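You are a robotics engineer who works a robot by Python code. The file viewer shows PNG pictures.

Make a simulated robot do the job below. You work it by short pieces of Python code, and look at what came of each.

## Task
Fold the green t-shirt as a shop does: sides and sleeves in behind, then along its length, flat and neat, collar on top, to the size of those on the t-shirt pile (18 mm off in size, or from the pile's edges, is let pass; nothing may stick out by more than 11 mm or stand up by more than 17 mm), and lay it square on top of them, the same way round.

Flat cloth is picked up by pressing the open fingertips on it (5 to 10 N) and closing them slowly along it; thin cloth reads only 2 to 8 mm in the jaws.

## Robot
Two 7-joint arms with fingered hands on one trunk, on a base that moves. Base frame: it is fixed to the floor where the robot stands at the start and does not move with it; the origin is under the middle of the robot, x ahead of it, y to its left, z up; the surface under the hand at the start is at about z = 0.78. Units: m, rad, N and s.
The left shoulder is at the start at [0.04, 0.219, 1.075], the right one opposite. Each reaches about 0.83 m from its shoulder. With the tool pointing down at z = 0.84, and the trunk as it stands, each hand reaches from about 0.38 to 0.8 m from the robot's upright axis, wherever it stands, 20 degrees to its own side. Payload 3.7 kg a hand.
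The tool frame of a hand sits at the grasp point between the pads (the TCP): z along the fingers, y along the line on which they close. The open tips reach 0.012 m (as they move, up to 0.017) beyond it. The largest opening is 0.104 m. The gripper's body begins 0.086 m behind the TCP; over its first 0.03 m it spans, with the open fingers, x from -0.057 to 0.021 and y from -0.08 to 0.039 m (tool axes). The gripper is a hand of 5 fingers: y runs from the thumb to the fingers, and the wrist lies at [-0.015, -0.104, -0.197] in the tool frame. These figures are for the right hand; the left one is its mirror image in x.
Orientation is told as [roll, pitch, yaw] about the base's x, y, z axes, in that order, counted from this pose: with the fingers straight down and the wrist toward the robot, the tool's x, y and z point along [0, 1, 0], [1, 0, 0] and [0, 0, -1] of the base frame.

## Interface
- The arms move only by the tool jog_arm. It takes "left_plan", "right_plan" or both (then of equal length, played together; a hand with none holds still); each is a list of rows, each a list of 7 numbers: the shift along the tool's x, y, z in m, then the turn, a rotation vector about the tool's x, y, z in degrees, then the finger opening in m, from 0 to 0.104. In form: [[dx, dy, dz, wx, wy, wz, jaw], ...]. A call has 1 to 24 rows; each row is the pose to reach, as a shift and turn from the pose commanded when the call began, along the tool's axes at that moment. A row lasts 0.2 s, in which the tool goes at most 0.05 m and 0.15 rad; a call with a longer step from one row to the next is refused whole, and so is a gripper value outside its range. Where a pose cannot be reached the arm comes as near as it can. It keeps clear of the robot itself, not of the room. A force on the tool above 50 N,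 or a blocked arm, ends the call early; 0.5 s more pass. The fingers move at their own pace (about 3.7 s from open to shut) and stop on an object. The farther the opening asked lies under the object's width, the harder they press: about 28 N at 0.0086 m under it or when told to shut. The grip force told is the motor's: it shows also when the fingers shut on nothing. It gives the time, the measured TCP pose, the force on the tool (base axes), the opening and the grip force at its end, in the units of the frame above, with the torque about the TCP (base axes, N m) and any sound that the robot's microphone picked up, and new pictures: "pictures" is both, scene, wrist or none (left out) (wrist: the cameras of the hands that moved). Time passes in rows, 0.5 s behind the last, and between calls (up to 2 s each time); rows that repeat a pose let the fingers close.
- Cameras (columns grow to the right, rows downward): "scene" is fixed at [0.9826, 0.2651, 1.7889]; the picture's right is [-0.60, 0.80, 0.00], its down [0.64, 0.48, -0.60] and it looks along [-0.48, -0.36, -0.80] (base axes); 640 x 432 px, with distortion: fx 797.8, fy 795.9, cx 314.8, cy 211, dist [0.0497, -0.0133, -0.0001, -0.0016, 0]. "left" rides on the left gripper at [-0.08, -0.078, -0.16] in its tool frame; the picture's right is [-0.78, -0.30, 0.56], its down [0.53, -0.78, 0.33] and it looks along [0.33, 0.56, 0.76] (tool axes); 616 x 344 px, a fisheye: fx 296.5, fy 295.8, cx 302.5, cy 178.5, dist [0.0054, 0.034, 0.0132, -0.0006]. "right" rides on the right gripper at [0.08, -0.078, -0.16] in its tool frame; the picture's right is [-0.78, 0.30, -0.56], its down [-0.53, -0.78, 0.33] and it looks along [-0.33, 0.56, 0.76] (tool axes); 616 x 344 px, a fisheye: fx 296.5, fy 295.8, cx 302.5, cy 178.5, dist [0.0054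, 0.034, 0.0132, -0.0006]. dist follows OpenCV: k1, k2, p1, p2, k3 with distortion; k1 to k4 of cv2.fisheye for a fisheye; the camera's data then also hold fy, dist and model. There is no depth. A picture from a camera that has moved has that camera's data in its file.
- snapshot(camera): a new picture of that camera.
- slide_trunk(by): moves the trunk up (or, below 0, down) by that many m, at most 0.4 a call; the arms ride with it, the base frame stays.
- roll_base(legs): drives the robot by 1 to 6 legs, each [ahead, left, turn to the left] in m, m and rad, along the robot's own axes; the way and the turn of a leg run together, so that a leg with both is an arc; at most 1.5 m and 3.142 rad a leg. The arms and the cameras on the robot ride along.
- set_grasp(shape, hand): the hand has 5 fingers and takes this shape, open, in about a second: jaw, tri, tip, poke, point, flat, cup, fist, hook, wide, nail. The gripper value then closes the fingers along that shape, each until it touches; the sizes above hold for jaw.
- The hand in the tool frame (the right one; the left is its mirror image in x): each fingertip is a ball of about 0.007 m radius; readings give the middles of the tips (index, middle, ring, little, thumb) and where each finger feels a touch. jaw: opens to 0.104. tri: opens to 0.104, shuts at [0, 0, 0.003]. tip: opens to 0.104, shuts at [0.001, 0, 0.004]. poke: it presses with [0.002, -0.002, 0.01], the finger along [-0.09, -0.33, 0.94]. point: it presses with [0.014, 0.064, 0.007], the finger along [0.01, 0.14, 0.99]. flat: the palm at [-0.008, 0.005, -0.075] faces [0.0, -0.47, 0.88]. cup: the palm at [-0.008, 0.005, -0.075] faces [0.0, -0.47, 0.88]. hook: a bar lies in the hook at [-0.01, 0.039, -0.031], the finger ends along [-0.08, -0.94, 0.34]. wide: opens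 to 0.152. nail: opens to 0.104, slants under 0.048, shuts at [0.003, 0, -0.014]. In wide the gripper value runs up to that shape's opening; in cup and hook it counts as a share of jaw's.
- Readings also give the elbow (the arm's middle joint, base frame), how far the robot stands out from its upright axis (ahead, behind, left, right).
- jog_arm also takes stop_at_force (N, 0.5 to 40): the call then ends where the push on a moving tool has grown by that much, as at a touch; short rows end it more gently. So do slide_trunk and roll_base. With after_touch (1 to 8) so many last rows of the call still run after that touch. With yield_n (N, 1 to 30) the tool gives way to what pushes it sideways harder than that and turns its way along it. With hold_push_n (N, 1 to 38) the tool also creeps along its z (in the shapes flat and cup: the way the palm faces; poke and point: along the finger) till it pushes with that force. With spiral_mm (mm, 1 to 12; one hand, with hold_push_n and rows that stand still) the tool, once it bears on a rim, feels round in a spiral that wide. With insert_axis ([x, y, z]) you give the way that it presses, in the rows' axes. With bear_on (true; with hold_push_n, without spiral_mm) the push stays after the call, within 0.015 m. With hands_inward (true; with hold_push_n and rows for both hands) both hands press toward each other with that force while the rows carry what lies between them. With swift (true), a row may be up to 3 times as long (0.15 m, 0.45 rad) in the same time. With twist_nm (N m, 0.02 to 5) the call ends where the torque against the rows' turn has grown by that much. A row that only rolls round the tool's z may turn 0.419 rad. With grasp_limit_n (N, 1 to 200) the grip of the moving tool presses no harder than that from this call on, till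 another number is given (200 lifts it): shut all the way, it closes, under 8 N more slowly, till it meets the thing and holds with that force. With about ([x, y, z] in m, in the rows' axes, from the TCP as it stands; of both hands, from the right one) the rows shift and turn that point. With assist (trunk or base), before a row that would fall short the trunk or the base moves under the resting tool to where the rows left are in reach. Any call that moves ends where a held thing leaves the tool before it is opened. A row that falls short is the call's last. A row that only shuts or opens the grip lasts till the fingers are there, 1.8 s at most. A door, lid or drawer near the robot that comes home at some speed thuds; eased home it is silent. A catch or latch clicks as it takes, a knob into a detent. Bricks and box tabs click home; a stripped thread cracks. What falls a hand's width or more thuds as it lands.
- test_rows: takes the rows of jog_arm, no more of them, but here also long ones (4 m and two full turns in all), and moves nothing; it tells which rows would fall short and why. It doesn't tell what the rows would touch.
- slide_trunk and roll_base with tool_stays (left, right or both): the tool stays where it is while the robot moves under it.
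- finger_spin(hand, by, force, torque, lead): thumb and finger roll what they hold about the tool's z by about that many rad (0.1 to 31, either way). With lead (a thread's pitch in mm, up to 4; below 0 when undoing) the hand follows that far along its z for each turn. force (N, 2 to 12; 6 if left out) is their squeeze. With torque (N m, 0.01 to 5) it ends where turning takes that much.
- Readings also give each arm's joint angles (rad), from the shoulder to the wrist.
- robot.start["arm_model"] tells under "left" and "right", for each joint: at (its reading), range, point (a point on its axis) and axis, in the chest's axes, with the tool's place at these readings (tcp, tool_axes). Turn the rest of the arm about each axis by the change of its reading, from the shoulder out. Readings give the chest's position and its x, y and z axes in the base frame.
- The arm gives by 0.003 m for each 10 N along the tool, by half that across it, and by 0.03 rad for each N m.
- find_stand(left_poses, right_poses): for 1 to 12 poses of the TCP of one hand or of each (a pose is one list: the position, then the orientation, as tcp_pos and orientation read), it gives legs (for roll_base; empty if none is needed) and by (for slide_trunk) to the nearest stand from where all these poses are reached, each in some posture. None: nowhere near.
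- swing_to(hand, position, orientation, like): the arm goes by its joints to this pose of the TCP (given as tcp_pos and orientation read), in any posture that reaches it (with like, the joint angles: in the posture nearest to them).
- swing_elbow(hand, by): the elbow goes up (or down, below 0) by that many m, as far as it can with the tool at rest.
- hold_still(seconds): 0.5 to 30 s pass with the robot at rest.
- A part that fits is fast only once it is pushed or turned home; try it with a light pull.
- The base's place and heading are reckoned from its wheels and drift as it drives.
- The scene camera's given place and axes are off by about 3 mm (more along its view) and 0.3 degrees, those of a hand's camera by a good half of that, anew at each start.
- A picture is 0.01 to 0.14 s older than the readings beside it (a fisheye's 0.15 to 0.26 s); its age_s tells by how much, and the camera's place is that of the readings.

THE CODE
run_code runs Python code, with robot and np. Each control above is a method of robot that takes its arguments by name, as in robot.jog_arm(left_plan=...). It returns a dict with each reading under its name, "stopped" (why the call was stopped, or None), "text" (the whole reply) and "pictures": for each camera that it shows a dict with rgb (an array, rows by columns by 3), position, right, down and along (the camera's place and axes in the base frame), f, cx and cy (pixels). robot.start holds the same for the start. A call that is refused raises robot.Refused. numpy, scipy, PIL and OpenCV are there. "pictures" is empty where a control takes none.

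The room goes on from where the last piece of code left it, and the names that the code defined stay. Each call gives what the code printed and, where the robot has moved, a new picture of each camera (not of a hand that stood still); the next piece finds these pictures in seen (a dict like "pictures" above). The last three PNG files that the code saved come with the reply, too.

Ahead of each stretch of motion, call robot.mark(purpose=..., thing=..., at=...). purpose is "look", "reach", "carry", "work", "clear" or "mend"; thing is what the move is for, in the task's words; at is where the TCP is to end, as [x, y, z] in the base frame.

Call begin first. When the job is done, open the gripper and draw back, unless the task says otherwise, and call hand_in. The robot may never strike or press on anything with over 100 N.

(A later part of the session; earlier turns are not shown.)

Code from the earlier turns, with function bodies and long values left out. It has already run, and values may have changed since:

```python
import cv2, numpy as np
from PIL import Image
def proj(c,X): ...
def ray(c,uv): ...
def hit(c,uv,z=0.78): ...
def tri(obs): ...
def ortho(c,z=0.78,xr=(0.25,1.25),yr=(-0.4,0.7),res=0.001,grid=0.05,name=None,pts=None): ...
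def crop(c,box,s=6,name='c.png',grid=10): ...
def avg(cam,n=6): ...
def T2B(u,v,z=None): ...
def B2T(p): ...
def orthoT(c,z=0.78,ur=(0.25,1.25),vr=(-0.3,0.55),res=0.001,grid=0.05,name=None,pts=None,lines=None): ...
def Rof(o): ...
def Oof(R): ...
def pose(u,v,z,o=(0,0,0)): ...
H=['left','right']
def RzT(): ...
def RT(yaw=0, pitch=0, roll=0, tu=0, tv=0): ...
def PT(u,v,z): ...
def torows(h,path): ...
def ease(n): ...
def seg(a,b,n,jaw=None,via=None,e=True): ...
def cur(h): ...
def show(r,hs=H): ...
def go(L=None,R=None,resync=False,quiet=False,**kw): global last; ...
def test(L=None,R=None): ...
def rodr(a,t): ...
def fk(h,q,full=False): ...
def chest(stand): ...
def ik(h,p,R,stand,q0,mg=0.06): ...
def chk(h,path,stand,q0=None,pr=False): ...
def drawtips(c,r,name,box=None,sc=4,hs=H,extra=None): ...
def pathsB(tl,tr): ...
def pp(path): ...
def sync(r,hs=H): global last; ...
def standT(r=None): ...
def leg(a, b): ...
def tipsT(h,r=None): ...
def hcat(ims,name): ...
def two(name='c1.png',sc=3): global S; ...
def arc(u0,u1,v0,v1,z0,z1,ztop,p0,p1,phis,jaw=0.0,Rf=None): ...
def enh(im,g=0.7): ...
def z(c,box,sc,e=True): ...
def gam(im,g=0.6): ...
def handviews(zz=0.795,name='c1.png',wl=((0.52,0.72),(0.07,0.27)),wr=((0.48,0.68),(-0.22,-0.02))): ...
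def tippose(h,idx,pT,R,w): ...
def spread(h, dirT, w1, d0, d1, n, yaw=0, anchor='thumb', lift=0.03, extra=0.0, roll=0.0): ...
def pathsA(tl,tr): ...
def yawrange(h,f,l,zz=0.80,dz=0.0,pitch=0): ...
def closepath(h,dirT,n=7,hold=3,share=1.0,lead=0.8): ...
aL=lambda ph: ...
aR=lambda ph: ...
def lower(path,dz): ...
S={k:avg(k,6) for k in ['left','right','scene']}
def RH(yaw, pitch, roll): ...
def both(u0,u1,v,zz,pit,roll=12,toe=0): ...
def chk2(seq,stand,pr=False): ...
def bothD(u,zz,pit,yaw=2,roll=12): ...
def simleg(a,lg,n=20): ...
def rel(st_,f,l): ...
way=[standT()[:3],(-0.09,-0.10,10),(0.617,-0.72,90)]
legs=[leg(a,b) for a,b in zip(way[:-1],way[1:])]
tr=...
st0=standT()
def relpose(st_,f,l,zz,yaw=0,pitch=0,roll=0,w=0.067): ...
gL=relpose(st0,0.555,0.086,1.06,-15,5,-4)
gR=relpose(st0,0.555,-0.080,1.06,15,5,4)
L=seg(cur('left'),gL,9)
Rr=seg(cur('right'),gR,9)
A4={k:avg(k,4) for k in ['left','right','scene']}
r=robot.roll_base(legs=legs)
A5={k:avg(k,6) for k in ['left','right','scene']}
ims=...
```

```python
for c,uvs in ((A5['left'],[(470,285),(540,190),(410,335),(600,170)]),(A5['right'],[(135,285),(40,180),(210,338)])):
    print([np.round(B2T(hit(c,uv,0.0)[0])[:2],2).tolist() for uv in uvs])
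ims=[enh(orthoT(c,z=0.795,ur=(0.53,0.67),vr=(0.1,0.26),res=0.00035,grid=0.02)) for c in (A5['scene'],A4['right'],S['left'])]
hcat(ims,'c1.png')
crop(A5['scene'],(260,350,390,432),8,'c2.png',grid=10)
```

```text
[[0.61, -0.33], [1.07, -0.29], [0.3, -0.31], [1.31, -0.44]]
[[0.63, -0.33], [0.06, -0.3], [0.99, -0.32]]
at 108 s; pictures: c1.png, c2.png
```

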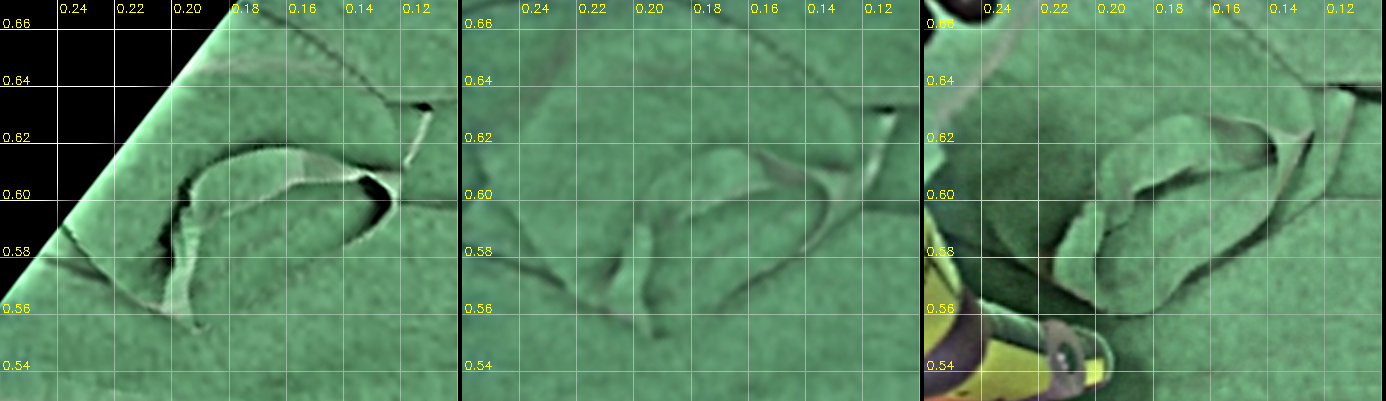

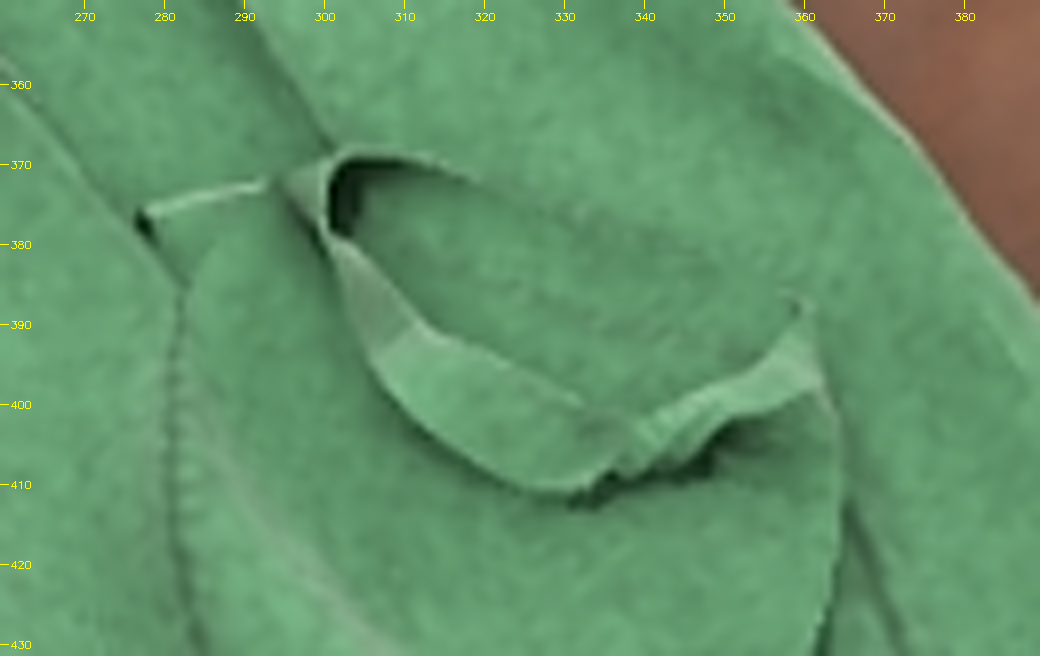

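```python
r=robot.slide_trunk(by=-0.19); sync(r); print(r['stopped'],standT(),r['stands out'],r['chest position'])
gL=(PT(0.538,-0.157,0.828),RT(yaw=75,pitch=5,roll=-4),0.067); gR=(PT(0.698,-0.157,0.828),RT(yaw=105,pitch=5,roll=4),0.067)
L=seg(cur('left'),gL,4); Rr=seg(cur('right'),gR,4)
test(L,Rr)
r=go(L,Rr,resync=True)
S={k:avg(k,5) for k in ['left','right','scene']}
handviews(zz=0.786,wl=((0.49,0.74),(-0.26,-0.04)),wr=((0.49,0.74),(-0.26,-0.04)))
```

```text
None (np.float64(0.5977493499371956), np.float64(-0.7208363854923389), np.float64(87.09268218648373), np.float64(-0.19619999999999993)) [0.63, 0.46, 0.43, 0.42] [0.3925, -0.8487, 0.8807]
every row is in reach
left fingertips at the last pose, as now bent (base frame): [[0.505, -0.258, 0.822], [0.491, -0.249, 0.821], [0.477, -0.241, 0.824], [0.464, -0.23, 0.835], [0.46, -0.326, 0.83]]
right fingertips at the last pose, as now bent (base frame): [[0.627, -0.292, 0.822], [0.644, -0.291, 0.822], [0.66, -0.291, 0.824], [0.676, -0.29, 0.835], [0.633, -0.372, 0.83]]
t 113.3 stopped None
left T [ 0.5386 -0.1572  0.829 ] cmdT [ 0.5386 -0.1572  0.829 ] rpyT [-4.2  5.2 74.9] F [0.3, -0.1, 0.0] w 0.0675 gf 0.1
   tipsT [[0.5551, -0.1189, 0.8219], [0.5384, -0.1154, 0.8203], [0.5237, -0.1105, 0.8246], [0.5282, -0.1974, 0.8295]] q [1.806, 0.527, -1.419, 1.501, -1.731, 1.41, -2.334]
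right T [ 0.6979 -0.1576  0.8295] cmdT [ 0.6979 -0.1576  0.8295] rpyT [  4.3   5.  104.9] F [0.6, 0.0, -0.4] w 0.0651 gf 0.1
   tipsT [[0.682, -0.1211, 0.8228], [0.6977, -0.1151, 0.8222], [0.7134, -0.1112, 0.8237], [0.7085, -0.1978, 0.8294]] q [1.623, 0.44, -1.134, 1.436, -1.883, 1.545, -2.487]
at 113 s; pictures: scene, right, left, c1.png
```

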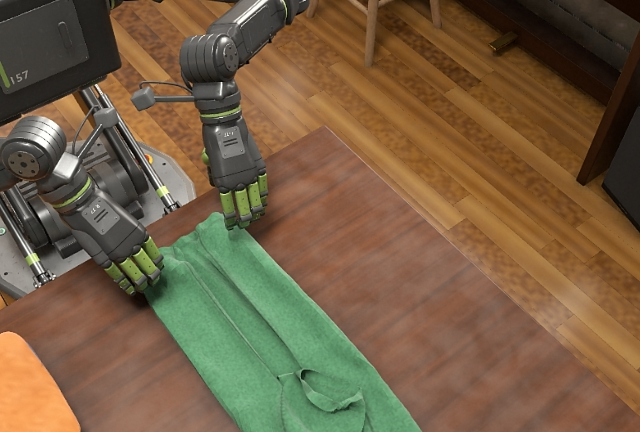

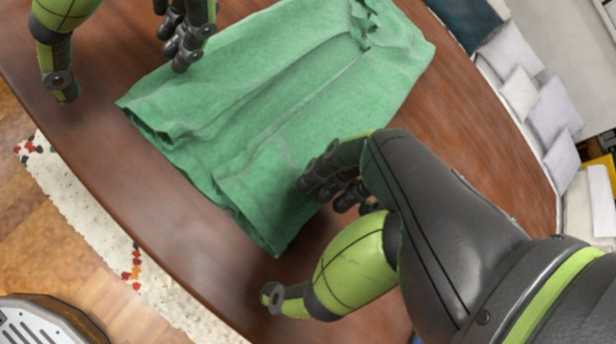

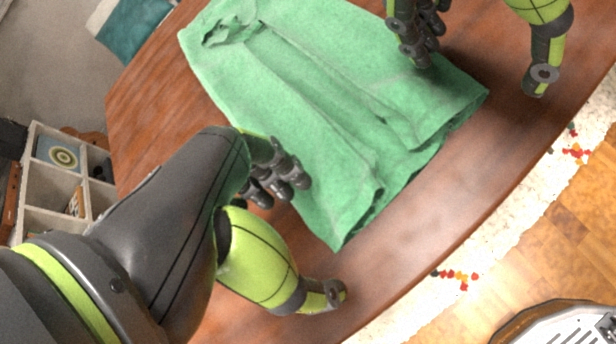

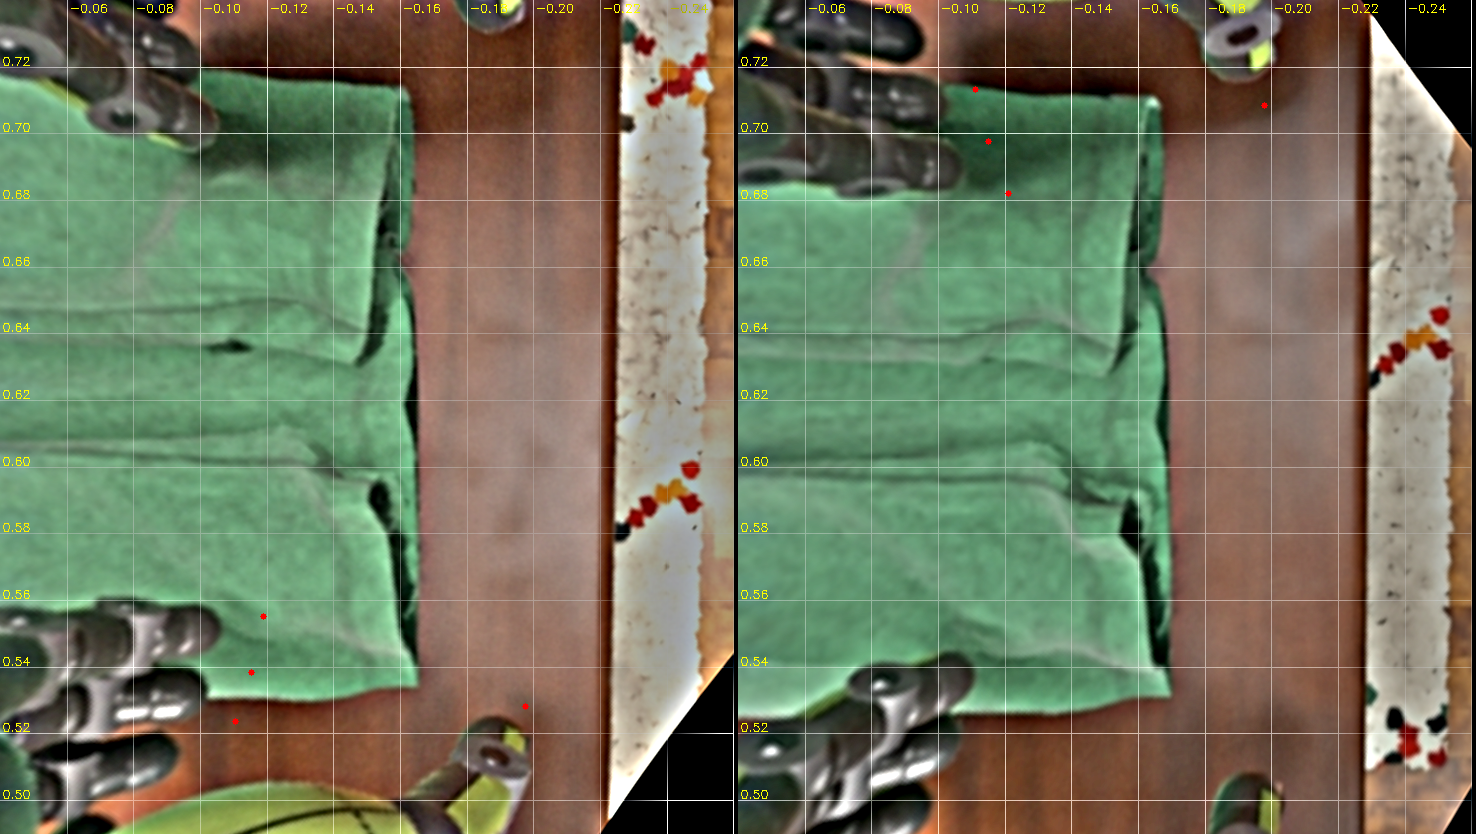

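```python
gL=(PT(0.542,-0.157,0.805),RT(yaw=75,pitch=5,roll=-4),0.067); gR=(PT(0.698,-0.160,0.805),RT(yaw=105,pitch=5,roll=4),0.067)
r=go(seg(cur('left'),gL,3),seg(cur('right'),gR,3),resync=True,quiet=True)
r=go([cur('left')]*3,[cur('right')]*3,hold_push_n=4)
pL,RL,wL=cur('left'); pR,RR,wR=cur('right')
if min(r['left_force'][2],r['right_force'][2])>1.5:
    robot.mark(purpose='work',thing='green t-shirt, draw the hem over the table edge',at=list(pL+PT(-0.005,-0.09,0)))
    r=go(seg(cur('left'),(pL+PT(-0.005,-0.090,0),RL,wL),10),seg(cur('right'),(pR+PT(0.008,-0.090,0),RR,wR),10),hold_push_n=3.5)
S={k:avg(k,5) for k in ['left','right','scene']}
handviews(zz=0.782,wl=((0.49,0.74),(-0.30,-0.08)),wr=((0.49,0.74),(-0.30,-0.08)))
orthoT(S['scene'],z=0.788,ur=(0.48,0.76),vr=(-0.28,0.28),res=0.0004,grid=0.02,name='c2.png')
```

```text
t 115.7 stopped None
left T [ 0.5419 -0.1573  0.802 ] cmdT [ 0.5419 -0.1573  0.802 ] rpyT [-4.1  4.9 75. ] F [-0.4, 0.6, 3.2] w 0.0675 gf 0.0
   tipsT [[0.5583, -0.1189, 0.7951], [0.5415, -0.1154, 0.7935], [0.5268, -0.1106, 0.7979], [0.5315, -0.1975, 0.8022]] q [1.761, 0.538, -1.44, 1.541, -1.777, 1.367, -2.299]
right T [ 0.6973 -0.16    0.801 ] cmdT [ 0.6973 -0.16    0.801 ] rpyT [  4.1   4.8 104.9] F [0.4, -0.2, 3.0] w 0.0648 gf 0.1
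   tipsT [[0.6813, -0.122, 0.794], [0.6968, -0.1177, 0.7931], [0.7128, -0.1137, 0.7954], [0.7079, -0.2003, 0.8008]] q [1.571, 0.464, -1.157, 1.492, -1.916, 1.504, -2.459]
t 118.3 stopped None
left T [ 0.5367 -0.2468  0.8026] cmdT [ 0.5367 -0.2468  0.8026] rpyT [-4.1  5.  75. ] F [0.7, 0.6, 0.9] w 0.0672 gf 0.0
   tipsT [[0.5528, -0.2098, 0.7953], [0.5363, -0.206, 0.7943], [0.5216, -0.2001, 0.7984], [0.5264, -0.287, 0.8029]] q [1.789, 0.667, -1.414, 1.92, -1.765, 1.456, -2.054]
right T [ 0.7061 -0.2499  0.801 ] cmdT [ 0.7061 -0.2499  0.801 ] rpyT [  4.1   4.8 104.8] F [0.4, 0.7, 3.1] w 0.0661 gf 0.0
   tipsT [[0.6902, -0.2119, 0.794], [0.7064, -0.2083, 0.7929], [0.7217, -0.2036, 0.7954], [0.7167, -0.2902, 0.8008]] q [1.55, 0.627, -1.122, 1.895, -1.866, 1.599, -2.227]
at 119 s; pictures: scene, right, left, c1.png, c2.png
```

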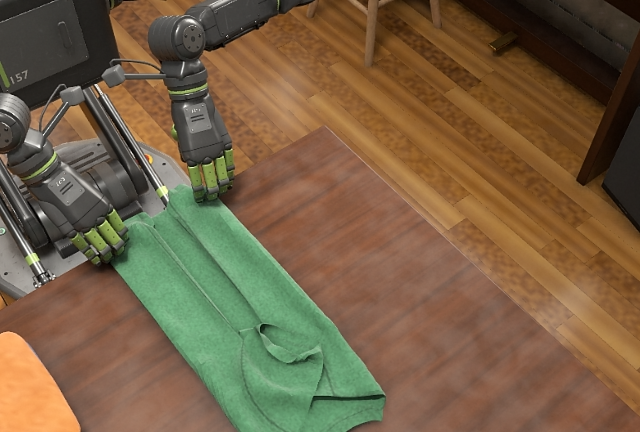

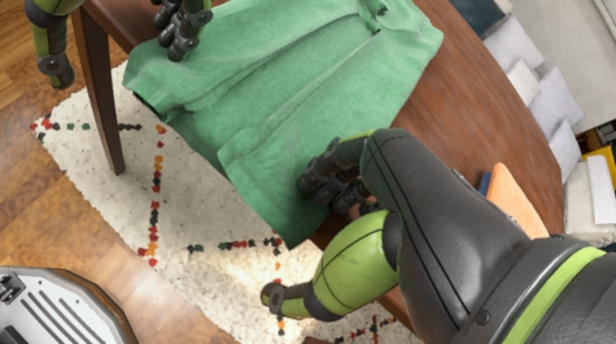

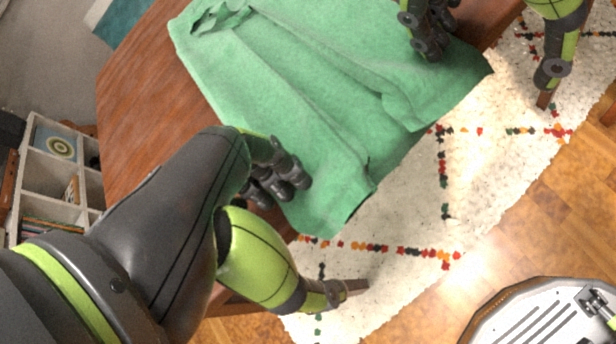

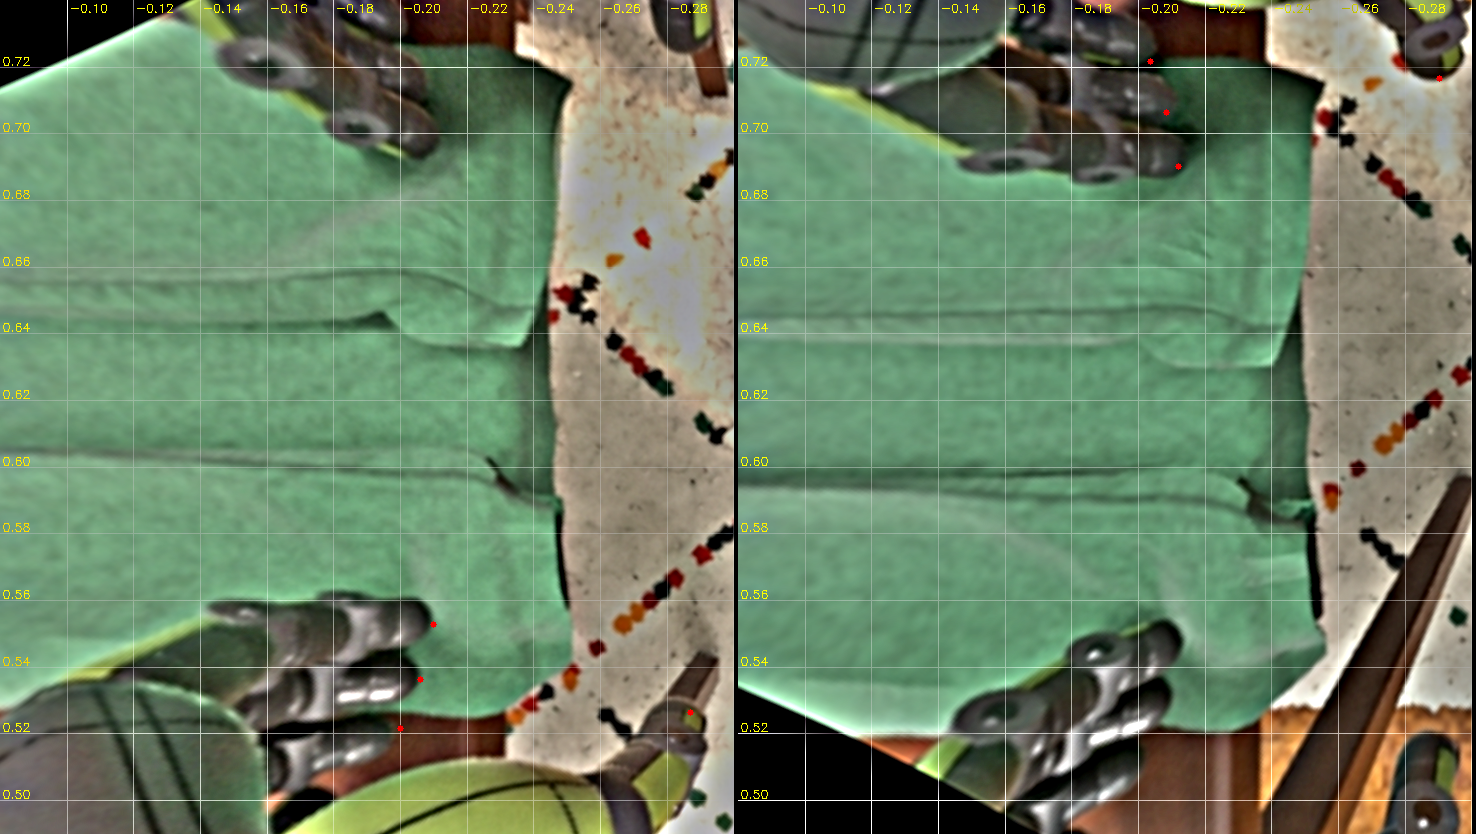

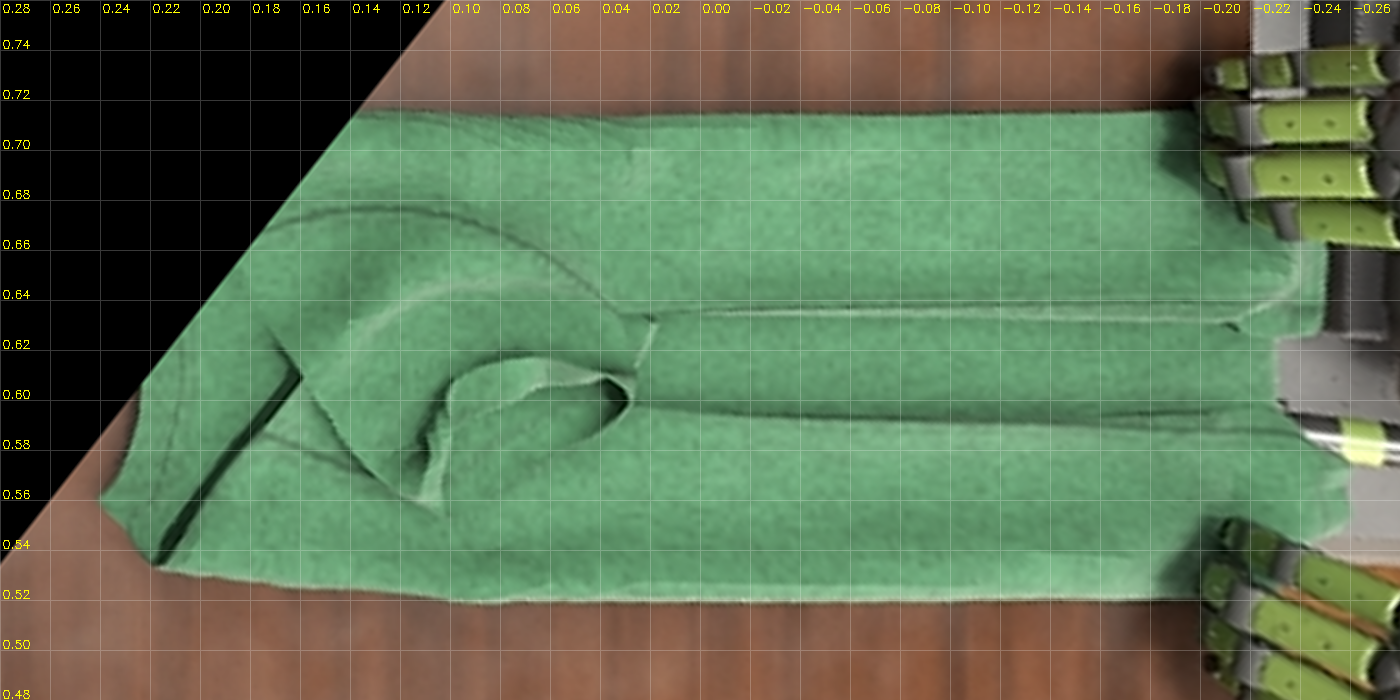

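```python
crop(S['left'],(260,30,520,270),4,'c1.png',grid=10)
crop(S['right'],(90,30,350,270),4,'c2.png',grid=10)
crop(S['scene'],(90,170,220,270),8,'c3.png',grid=10)
print(B2T(S['left']['position']),B2T(S['right']['position']))
```

```text
[ 0.58800823 -0.32410136  0.9741    ] [ 0.65638917 -0.32908598  0.9726    ]
at 119 s; pictures: c1.png, c2.png, c3.png
```

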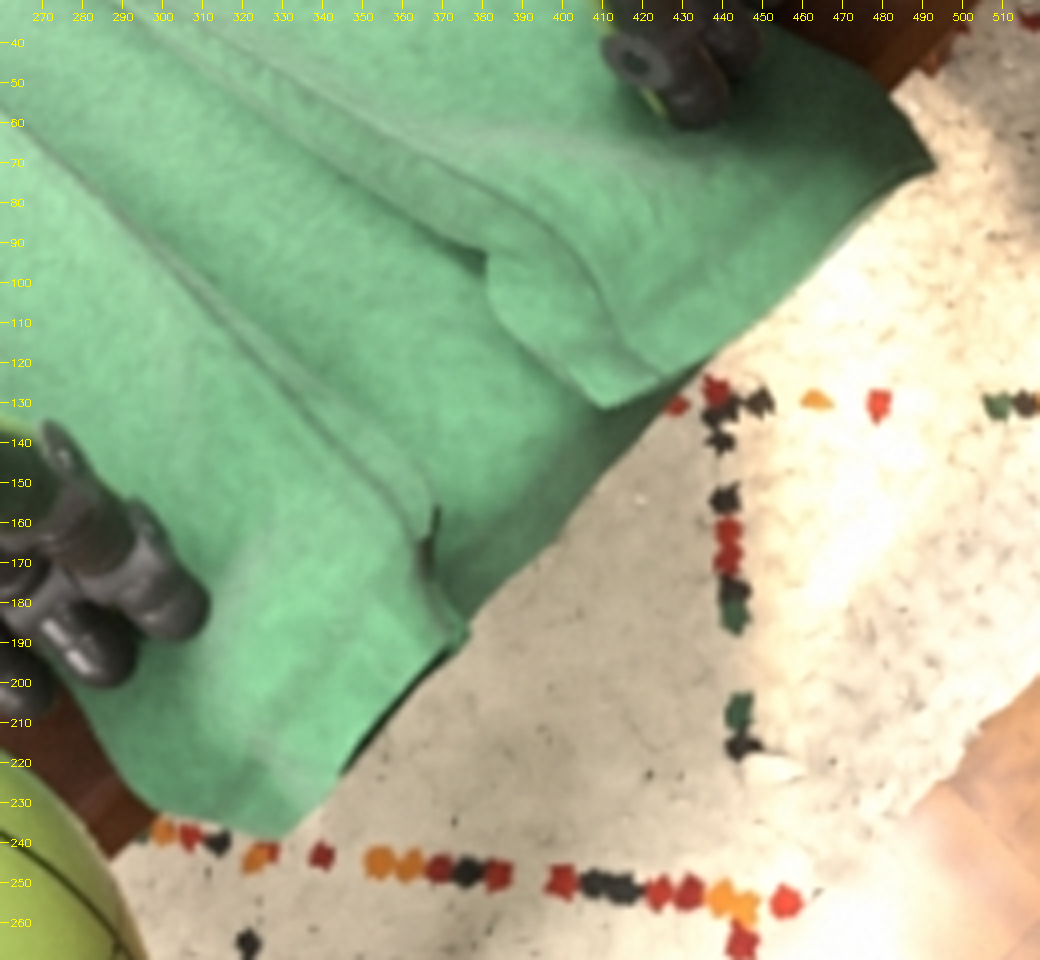

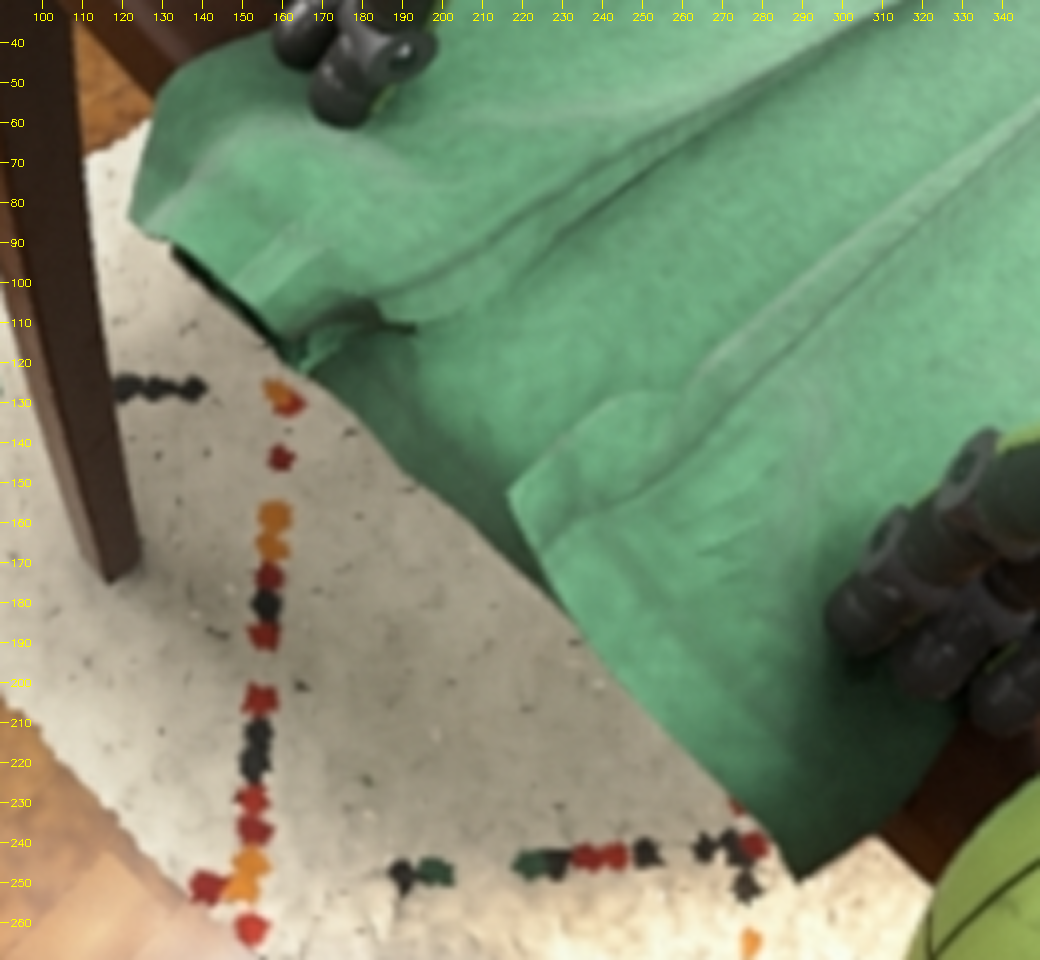

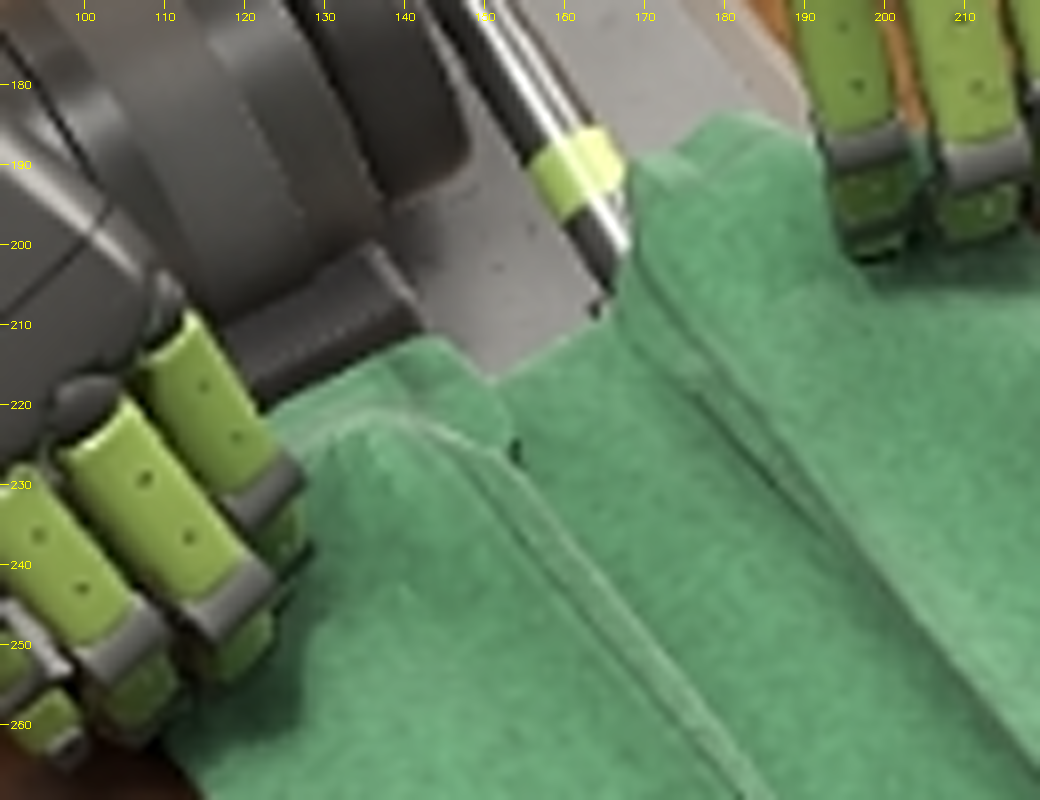

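```python
FACE={'left':-0.2235,'right':-0.2275}; UG={'left':0.546,'right':0.702}; SG={'left':-1,'right':1}
def thumbpose(h,x,zz,w,pit,u=None,roll=12,yaw=90):
    R=RT(yaw=yaw,pitch=pit,roll=SG[h]*roll)
    return (PT(UG[h] if u is None else u,FACE[h]+x,zz)-R@np.array([0,-(w/2+0.0075),0.0025]),R,w)
def lowest(path):
    out=[]
    for p,R,w in path:
        f=B2T(p+R@np.array([0,w/2+0.0075,0.004])); t=B2T(p+R@np.array([0,-w/2-0.0075,0.003])); out.append(np.round([f[1],f[2],t[1],t[2]],3))
    return np.array(out)
PIT=-34
paths={}
for h in H:
    p,R,w=cur(h); a=(p+np.array([0,0,0.016]),R,0.075)
    T0=thumbpose(h,-0.055,0.743,0.104,PIT); T1=thumbpose(h,-0.011,0.743,0.104,PIT)
    pa=seg(cur(h),a,2)
    mid=seg(a,T0,8,e=False,via=(a[0]+T0[0])/2+np.array([0,0,0.006]))
    pa+=[(q,Rq,min(0.104,0.075+0.0056*(i+1))) for i,(q,Rq,_) in enumerate(mid)]
    pa+=seg(T0,T1,4); paths[h]=pa
print(lowest(paths['left']))
test(paths['left'],paths['right'])
```

```text
[[-0.204  0.803 -0.29   0.812]
 [-0.204  0.811 -0.29   0.82 ]
 [-0.198  0.811 -0.291  0.812]
 [-0.193  0.811 -0.292  0.803]
 [-0.188  0.811 -0.292  0.794]
 [-0.184  0.812 -0.292  0.784]
 [-0.18   0.812 -0.291  0.774]
 [-0.179  0.812 -0.287  0.763]
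 [-0.179  0.81  -0.283  0.753]
 [-0.179  0.808 -0.278  0.743]
 [-0.17   0.808 -0.269  0.743]
 [-0.157  0.808 -0.256  0.743]
 [-0.144  0.808 -0.243  0.743]
 [-0.135  0.808 -0.234  0.743]]
every row is in reach
left fingertips at the last pose, as now bent (base frame): [[0.495, -0.289, 0.798], [0.479, -0.282, 0.795], [0.463, -0.278, 0.796], [0.445, -0.277, 0.805], [0.471, -0.352, 0.752]]
right fingertips at the last pose, as now bent (base frame): [[0.632, -0.33, 0.799], [0.648, -0.331, 0.795], [0.664, -0.336, 0.796], [0.68, -0.344, 0.803], [0.62, -0.396, 0.752]]
at 119 s; pictures: scene
```

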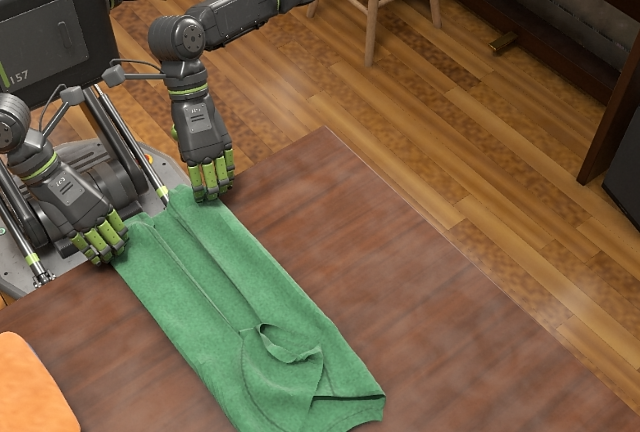

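```python
robot.mark(purpose='reach',thing='green t-shirt, hem corners',at=list(paths['left'][-1][0]))
r=go(paths['left'],paths['right'],resync=True)
two()
```

```text
t 122.8 stopped None
left T [ 0.5456 -0.1868  0.7775] cmdT [ 0.5456 -0.1868  0.7775] rpyT [-12.2 -34.1  90.1] F [0.5, 0.8, 0.5] w 0.098 gf 0.0
   tipsT [[0.5523, -0.1372, 0.8083], [0.5354, -0.1344, 0.805], [0.5187, -0.1342, 0.8062], [0.5456, -0.236, 0.7431]] q [1.566, 0.726, -1.581, 2.213, -2.834, 1.37, -1.442]
right T [ 0.7023 -0.1912  0.7775] cmdT [ 0.7023 -0.1912  0.7775] rpyT [ 11.8 -33.9  90.3] F [0.2, 0.2, 0.0] w 0.1001 gf 0.1
   tipsT [[0.6956, -0.1417, 0.8085], [0.7118, -0.1387, 0.8059], [0.7279, -0.1378, 0.8054], [0.7017, -0.239, 0.7425]] q [1.262, 0.75, -1.232, 2.199, -2.834, 1.276, -1.751]
at 127 s; pictures: scene, right, left, c1.png
```

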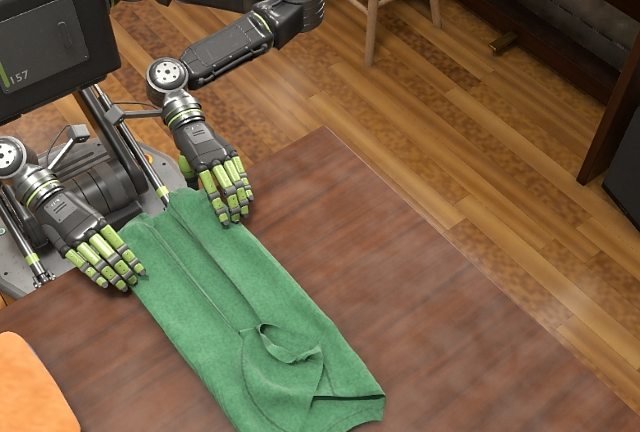

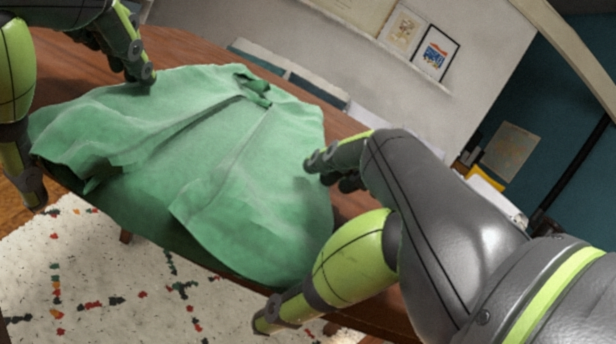

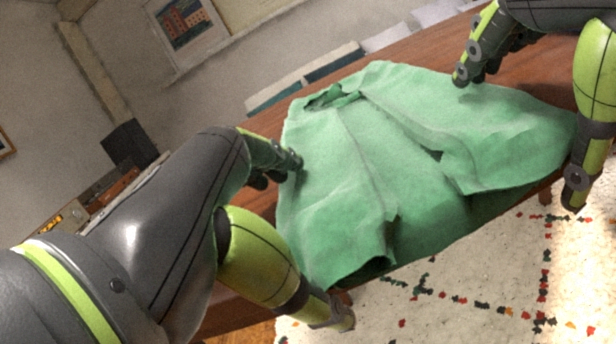

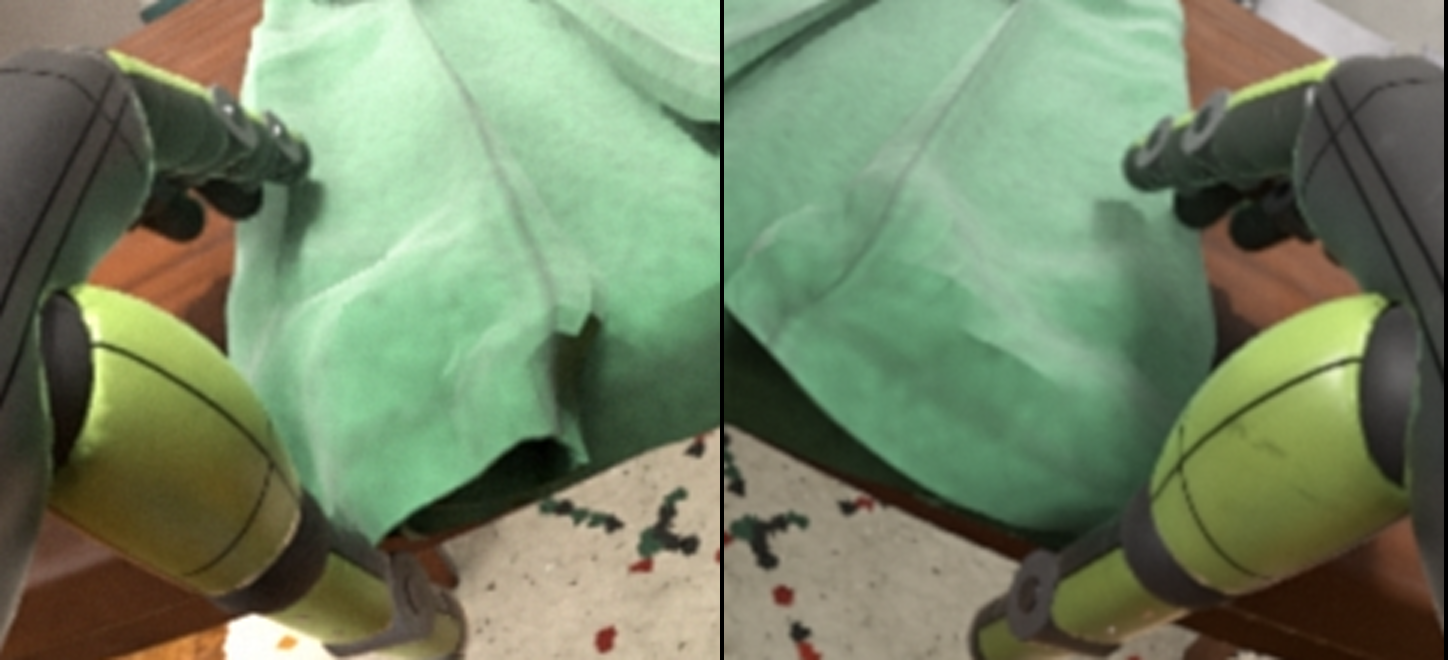

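```python
paths={}
for h in H:
    pa=[]
    for i in range(1,13):
        t=i/12; zt=0.743+0.036*t; x=np.interp(zt,[0.743,0.755,0.768,0.779],[-0.011,-0.012,-0.016,-0.018])
        w=min(0.099,(0.8085-zt)/np.sin(np.radians(34))-0.015)
        wl=min(0.099,(0.8085-(0.743+0.036*min(1,(i+0.5)/12)))/np.sin(np.radians(34))-0.015)
        q,R,_=thumbpose(h,x,0.743+0.036*min(1,(i+0.5)/12),wl,PIT); pa.append((q,R,w))
    paths[h]=pa
print(lowest(paths['left']),[round(p[2],4) for p in paths['left']])
r=go(paths['left'],paths['right'],resync=True)
two()
crop(S['scene'],(70,150,270,310),6,'c3.png',grid=0)
```

```text
[[-0.142  0.808 -0.236  0.746]
 [-0.147  0.808 -0.236  0.749]
 [-0.152  0.808 -0.236  0.752]
 [-0.156  0.808 -0.236  0.755]
 [-0.162  0.808 -0.237  0.758]
 [-0.167  0.808 -0.238  0.761]
 [-0.173  0.808 -0.239  0.764]
 [-0.178  0.808 -0.24   0.767]
 [-0.183  0.808 -0.241  0.77 ]
 [-0.188  0.808 -0.241  0.773]
 [-0.193  0.808 -0.242  0.776]
 [-0.197  0.807 -0.241  0.779]] [np.float64(0.0968), np.float64(0.0914), np.float64(0.086), np.float64(0.0807), np.float64(0.0753), np.float64(0.0699), np.float64(0.0646), np.float64(0.0592), np.float64(0.0538), np.float64(0.0485), np.float64(0.0431), np.float64(0.0378)]
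t 131.7 stopped None
left T [ 0.5458 -0.221   0.7957] cmdT [ 0.5458 -0.221   0.7957] rpyT [-12.2 -34.1  90.2] F [0.3, 0.8, 0.5] w 0.0374 gf 0.0
   tipsT [[0.5522, -0.1988, 0.8079], [0.5359, -0.1971, 0.8046], [0.5191, -0.1978, 0.8044], [0.5467, -0.2416, 0.7784]] q [1.604, 0.731, -1.567, 2.332, -2.791, 1.48, -1.415]
right T [ 0.7021 -0.2252  0.7948] cmdT [ 0.7021 -0.2252  0.7948] rpyT [ 11.8 -33.9  90.3] F [0.6, 0.2, 0.0] w 0.0427 gf 5.5
   tipsT [[0.6954, -0.1971, 0.8106], [0.7106, -0.2004, 0.8041], [0.7285, -0.2005, 0.8052], [0.7014, -0.2465, 0.7773]] q [1.281, 0.775, -1.213, 2.323, -2.805, 1.381, -1.726]
at 132 s; pictures: scene, right, left, c1.png, c3.png
```

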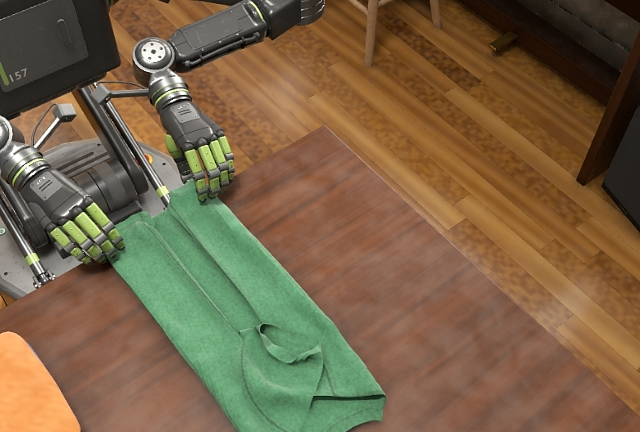

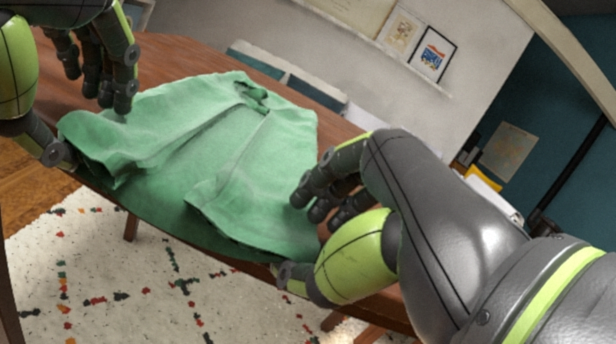

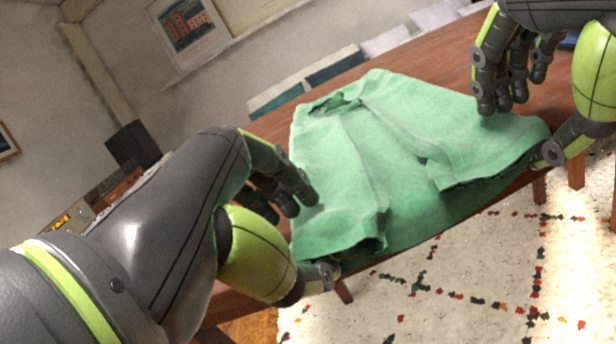

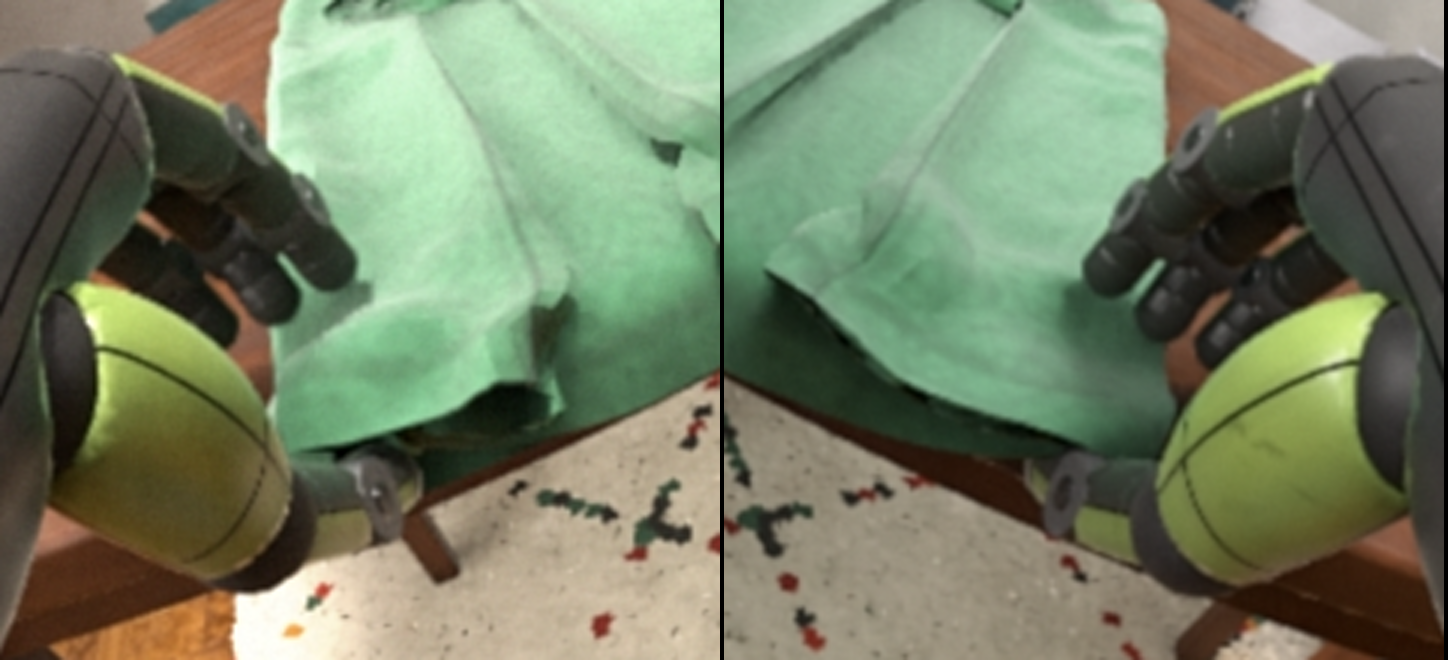

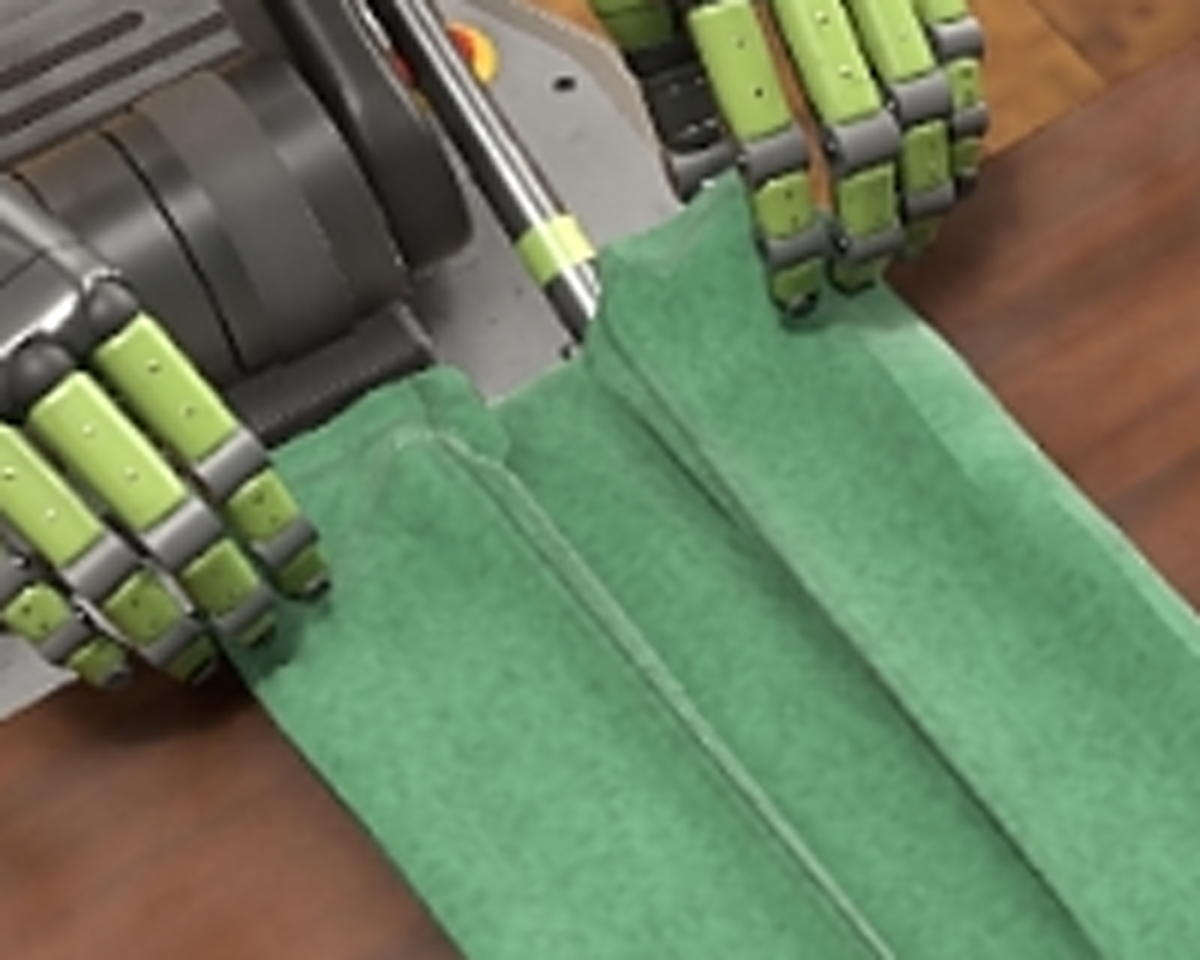

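```python
paths={}
for h in H:
    pa=[]; n=7
    for i in range(1,n+1):
        t=i/n; w=0.038*(1-t); tl=min(1,(i+0.5)/n); wl=max(0.005,0.038*(1-tl))
        q,R,_=thumbpose(h,-0.018+0.006*tl,0.779+0.017*tl,wl,PIT); pa.append((q,R,w))
    paths[h]=pa+[pa[-1]]*2
robot.mark(purpose='work',thing='green t-shirt, fold the hem up to the shoulders',at=list(PT(0.546,0.19,0.815)))
r=go(paths['left'],paths['right'],resync=True,grasp_limit_n=18)
two()
crop(S['scene'],(70,150,270,310),6,'c3.png',grid=0)
```

```text
t 134.6 stopped None
left T [ 0.545  -0.2285  0.804 ] cmdT [ 0.545  -0.2285  0.804 ] rpyT [-12.2 -34.1  90.2] F [0.3, 0.8, 0.4] w 0.0 gf 18.2
   tipsT [[0.5516, -0.2242, 0.8038], [0.5358, -0.2224, 0.7996], [0.5181, -0.2249, 0.7995], [0.5455, -0.2336, 0.7951]] q [1.621, 0.733, -1.552, 2.356, -2.763, 1.504, -1.417]
right T [ 0.7027 -0.2322  0.8039] cmdT [ 0.7027 -0.2322  0.8039] rpyT [ 11.8 -33.9  90.3] F [0.4, 0.2, 0.0] w 0.0 gf 12.7
   tipsT [[0.6956, -0.2277, 0.8025], [0.7124, -0.2255, 0.7995], [0.7291, -0.2288, 0.7991], [0.7021, -0.239, 0.7938]] q [1.3, 0.777, -1.199, 2.347, -2.773, 1.41, -1.728]
at 135 s; pictures: scene, right, left, c1.png, c3.png
```

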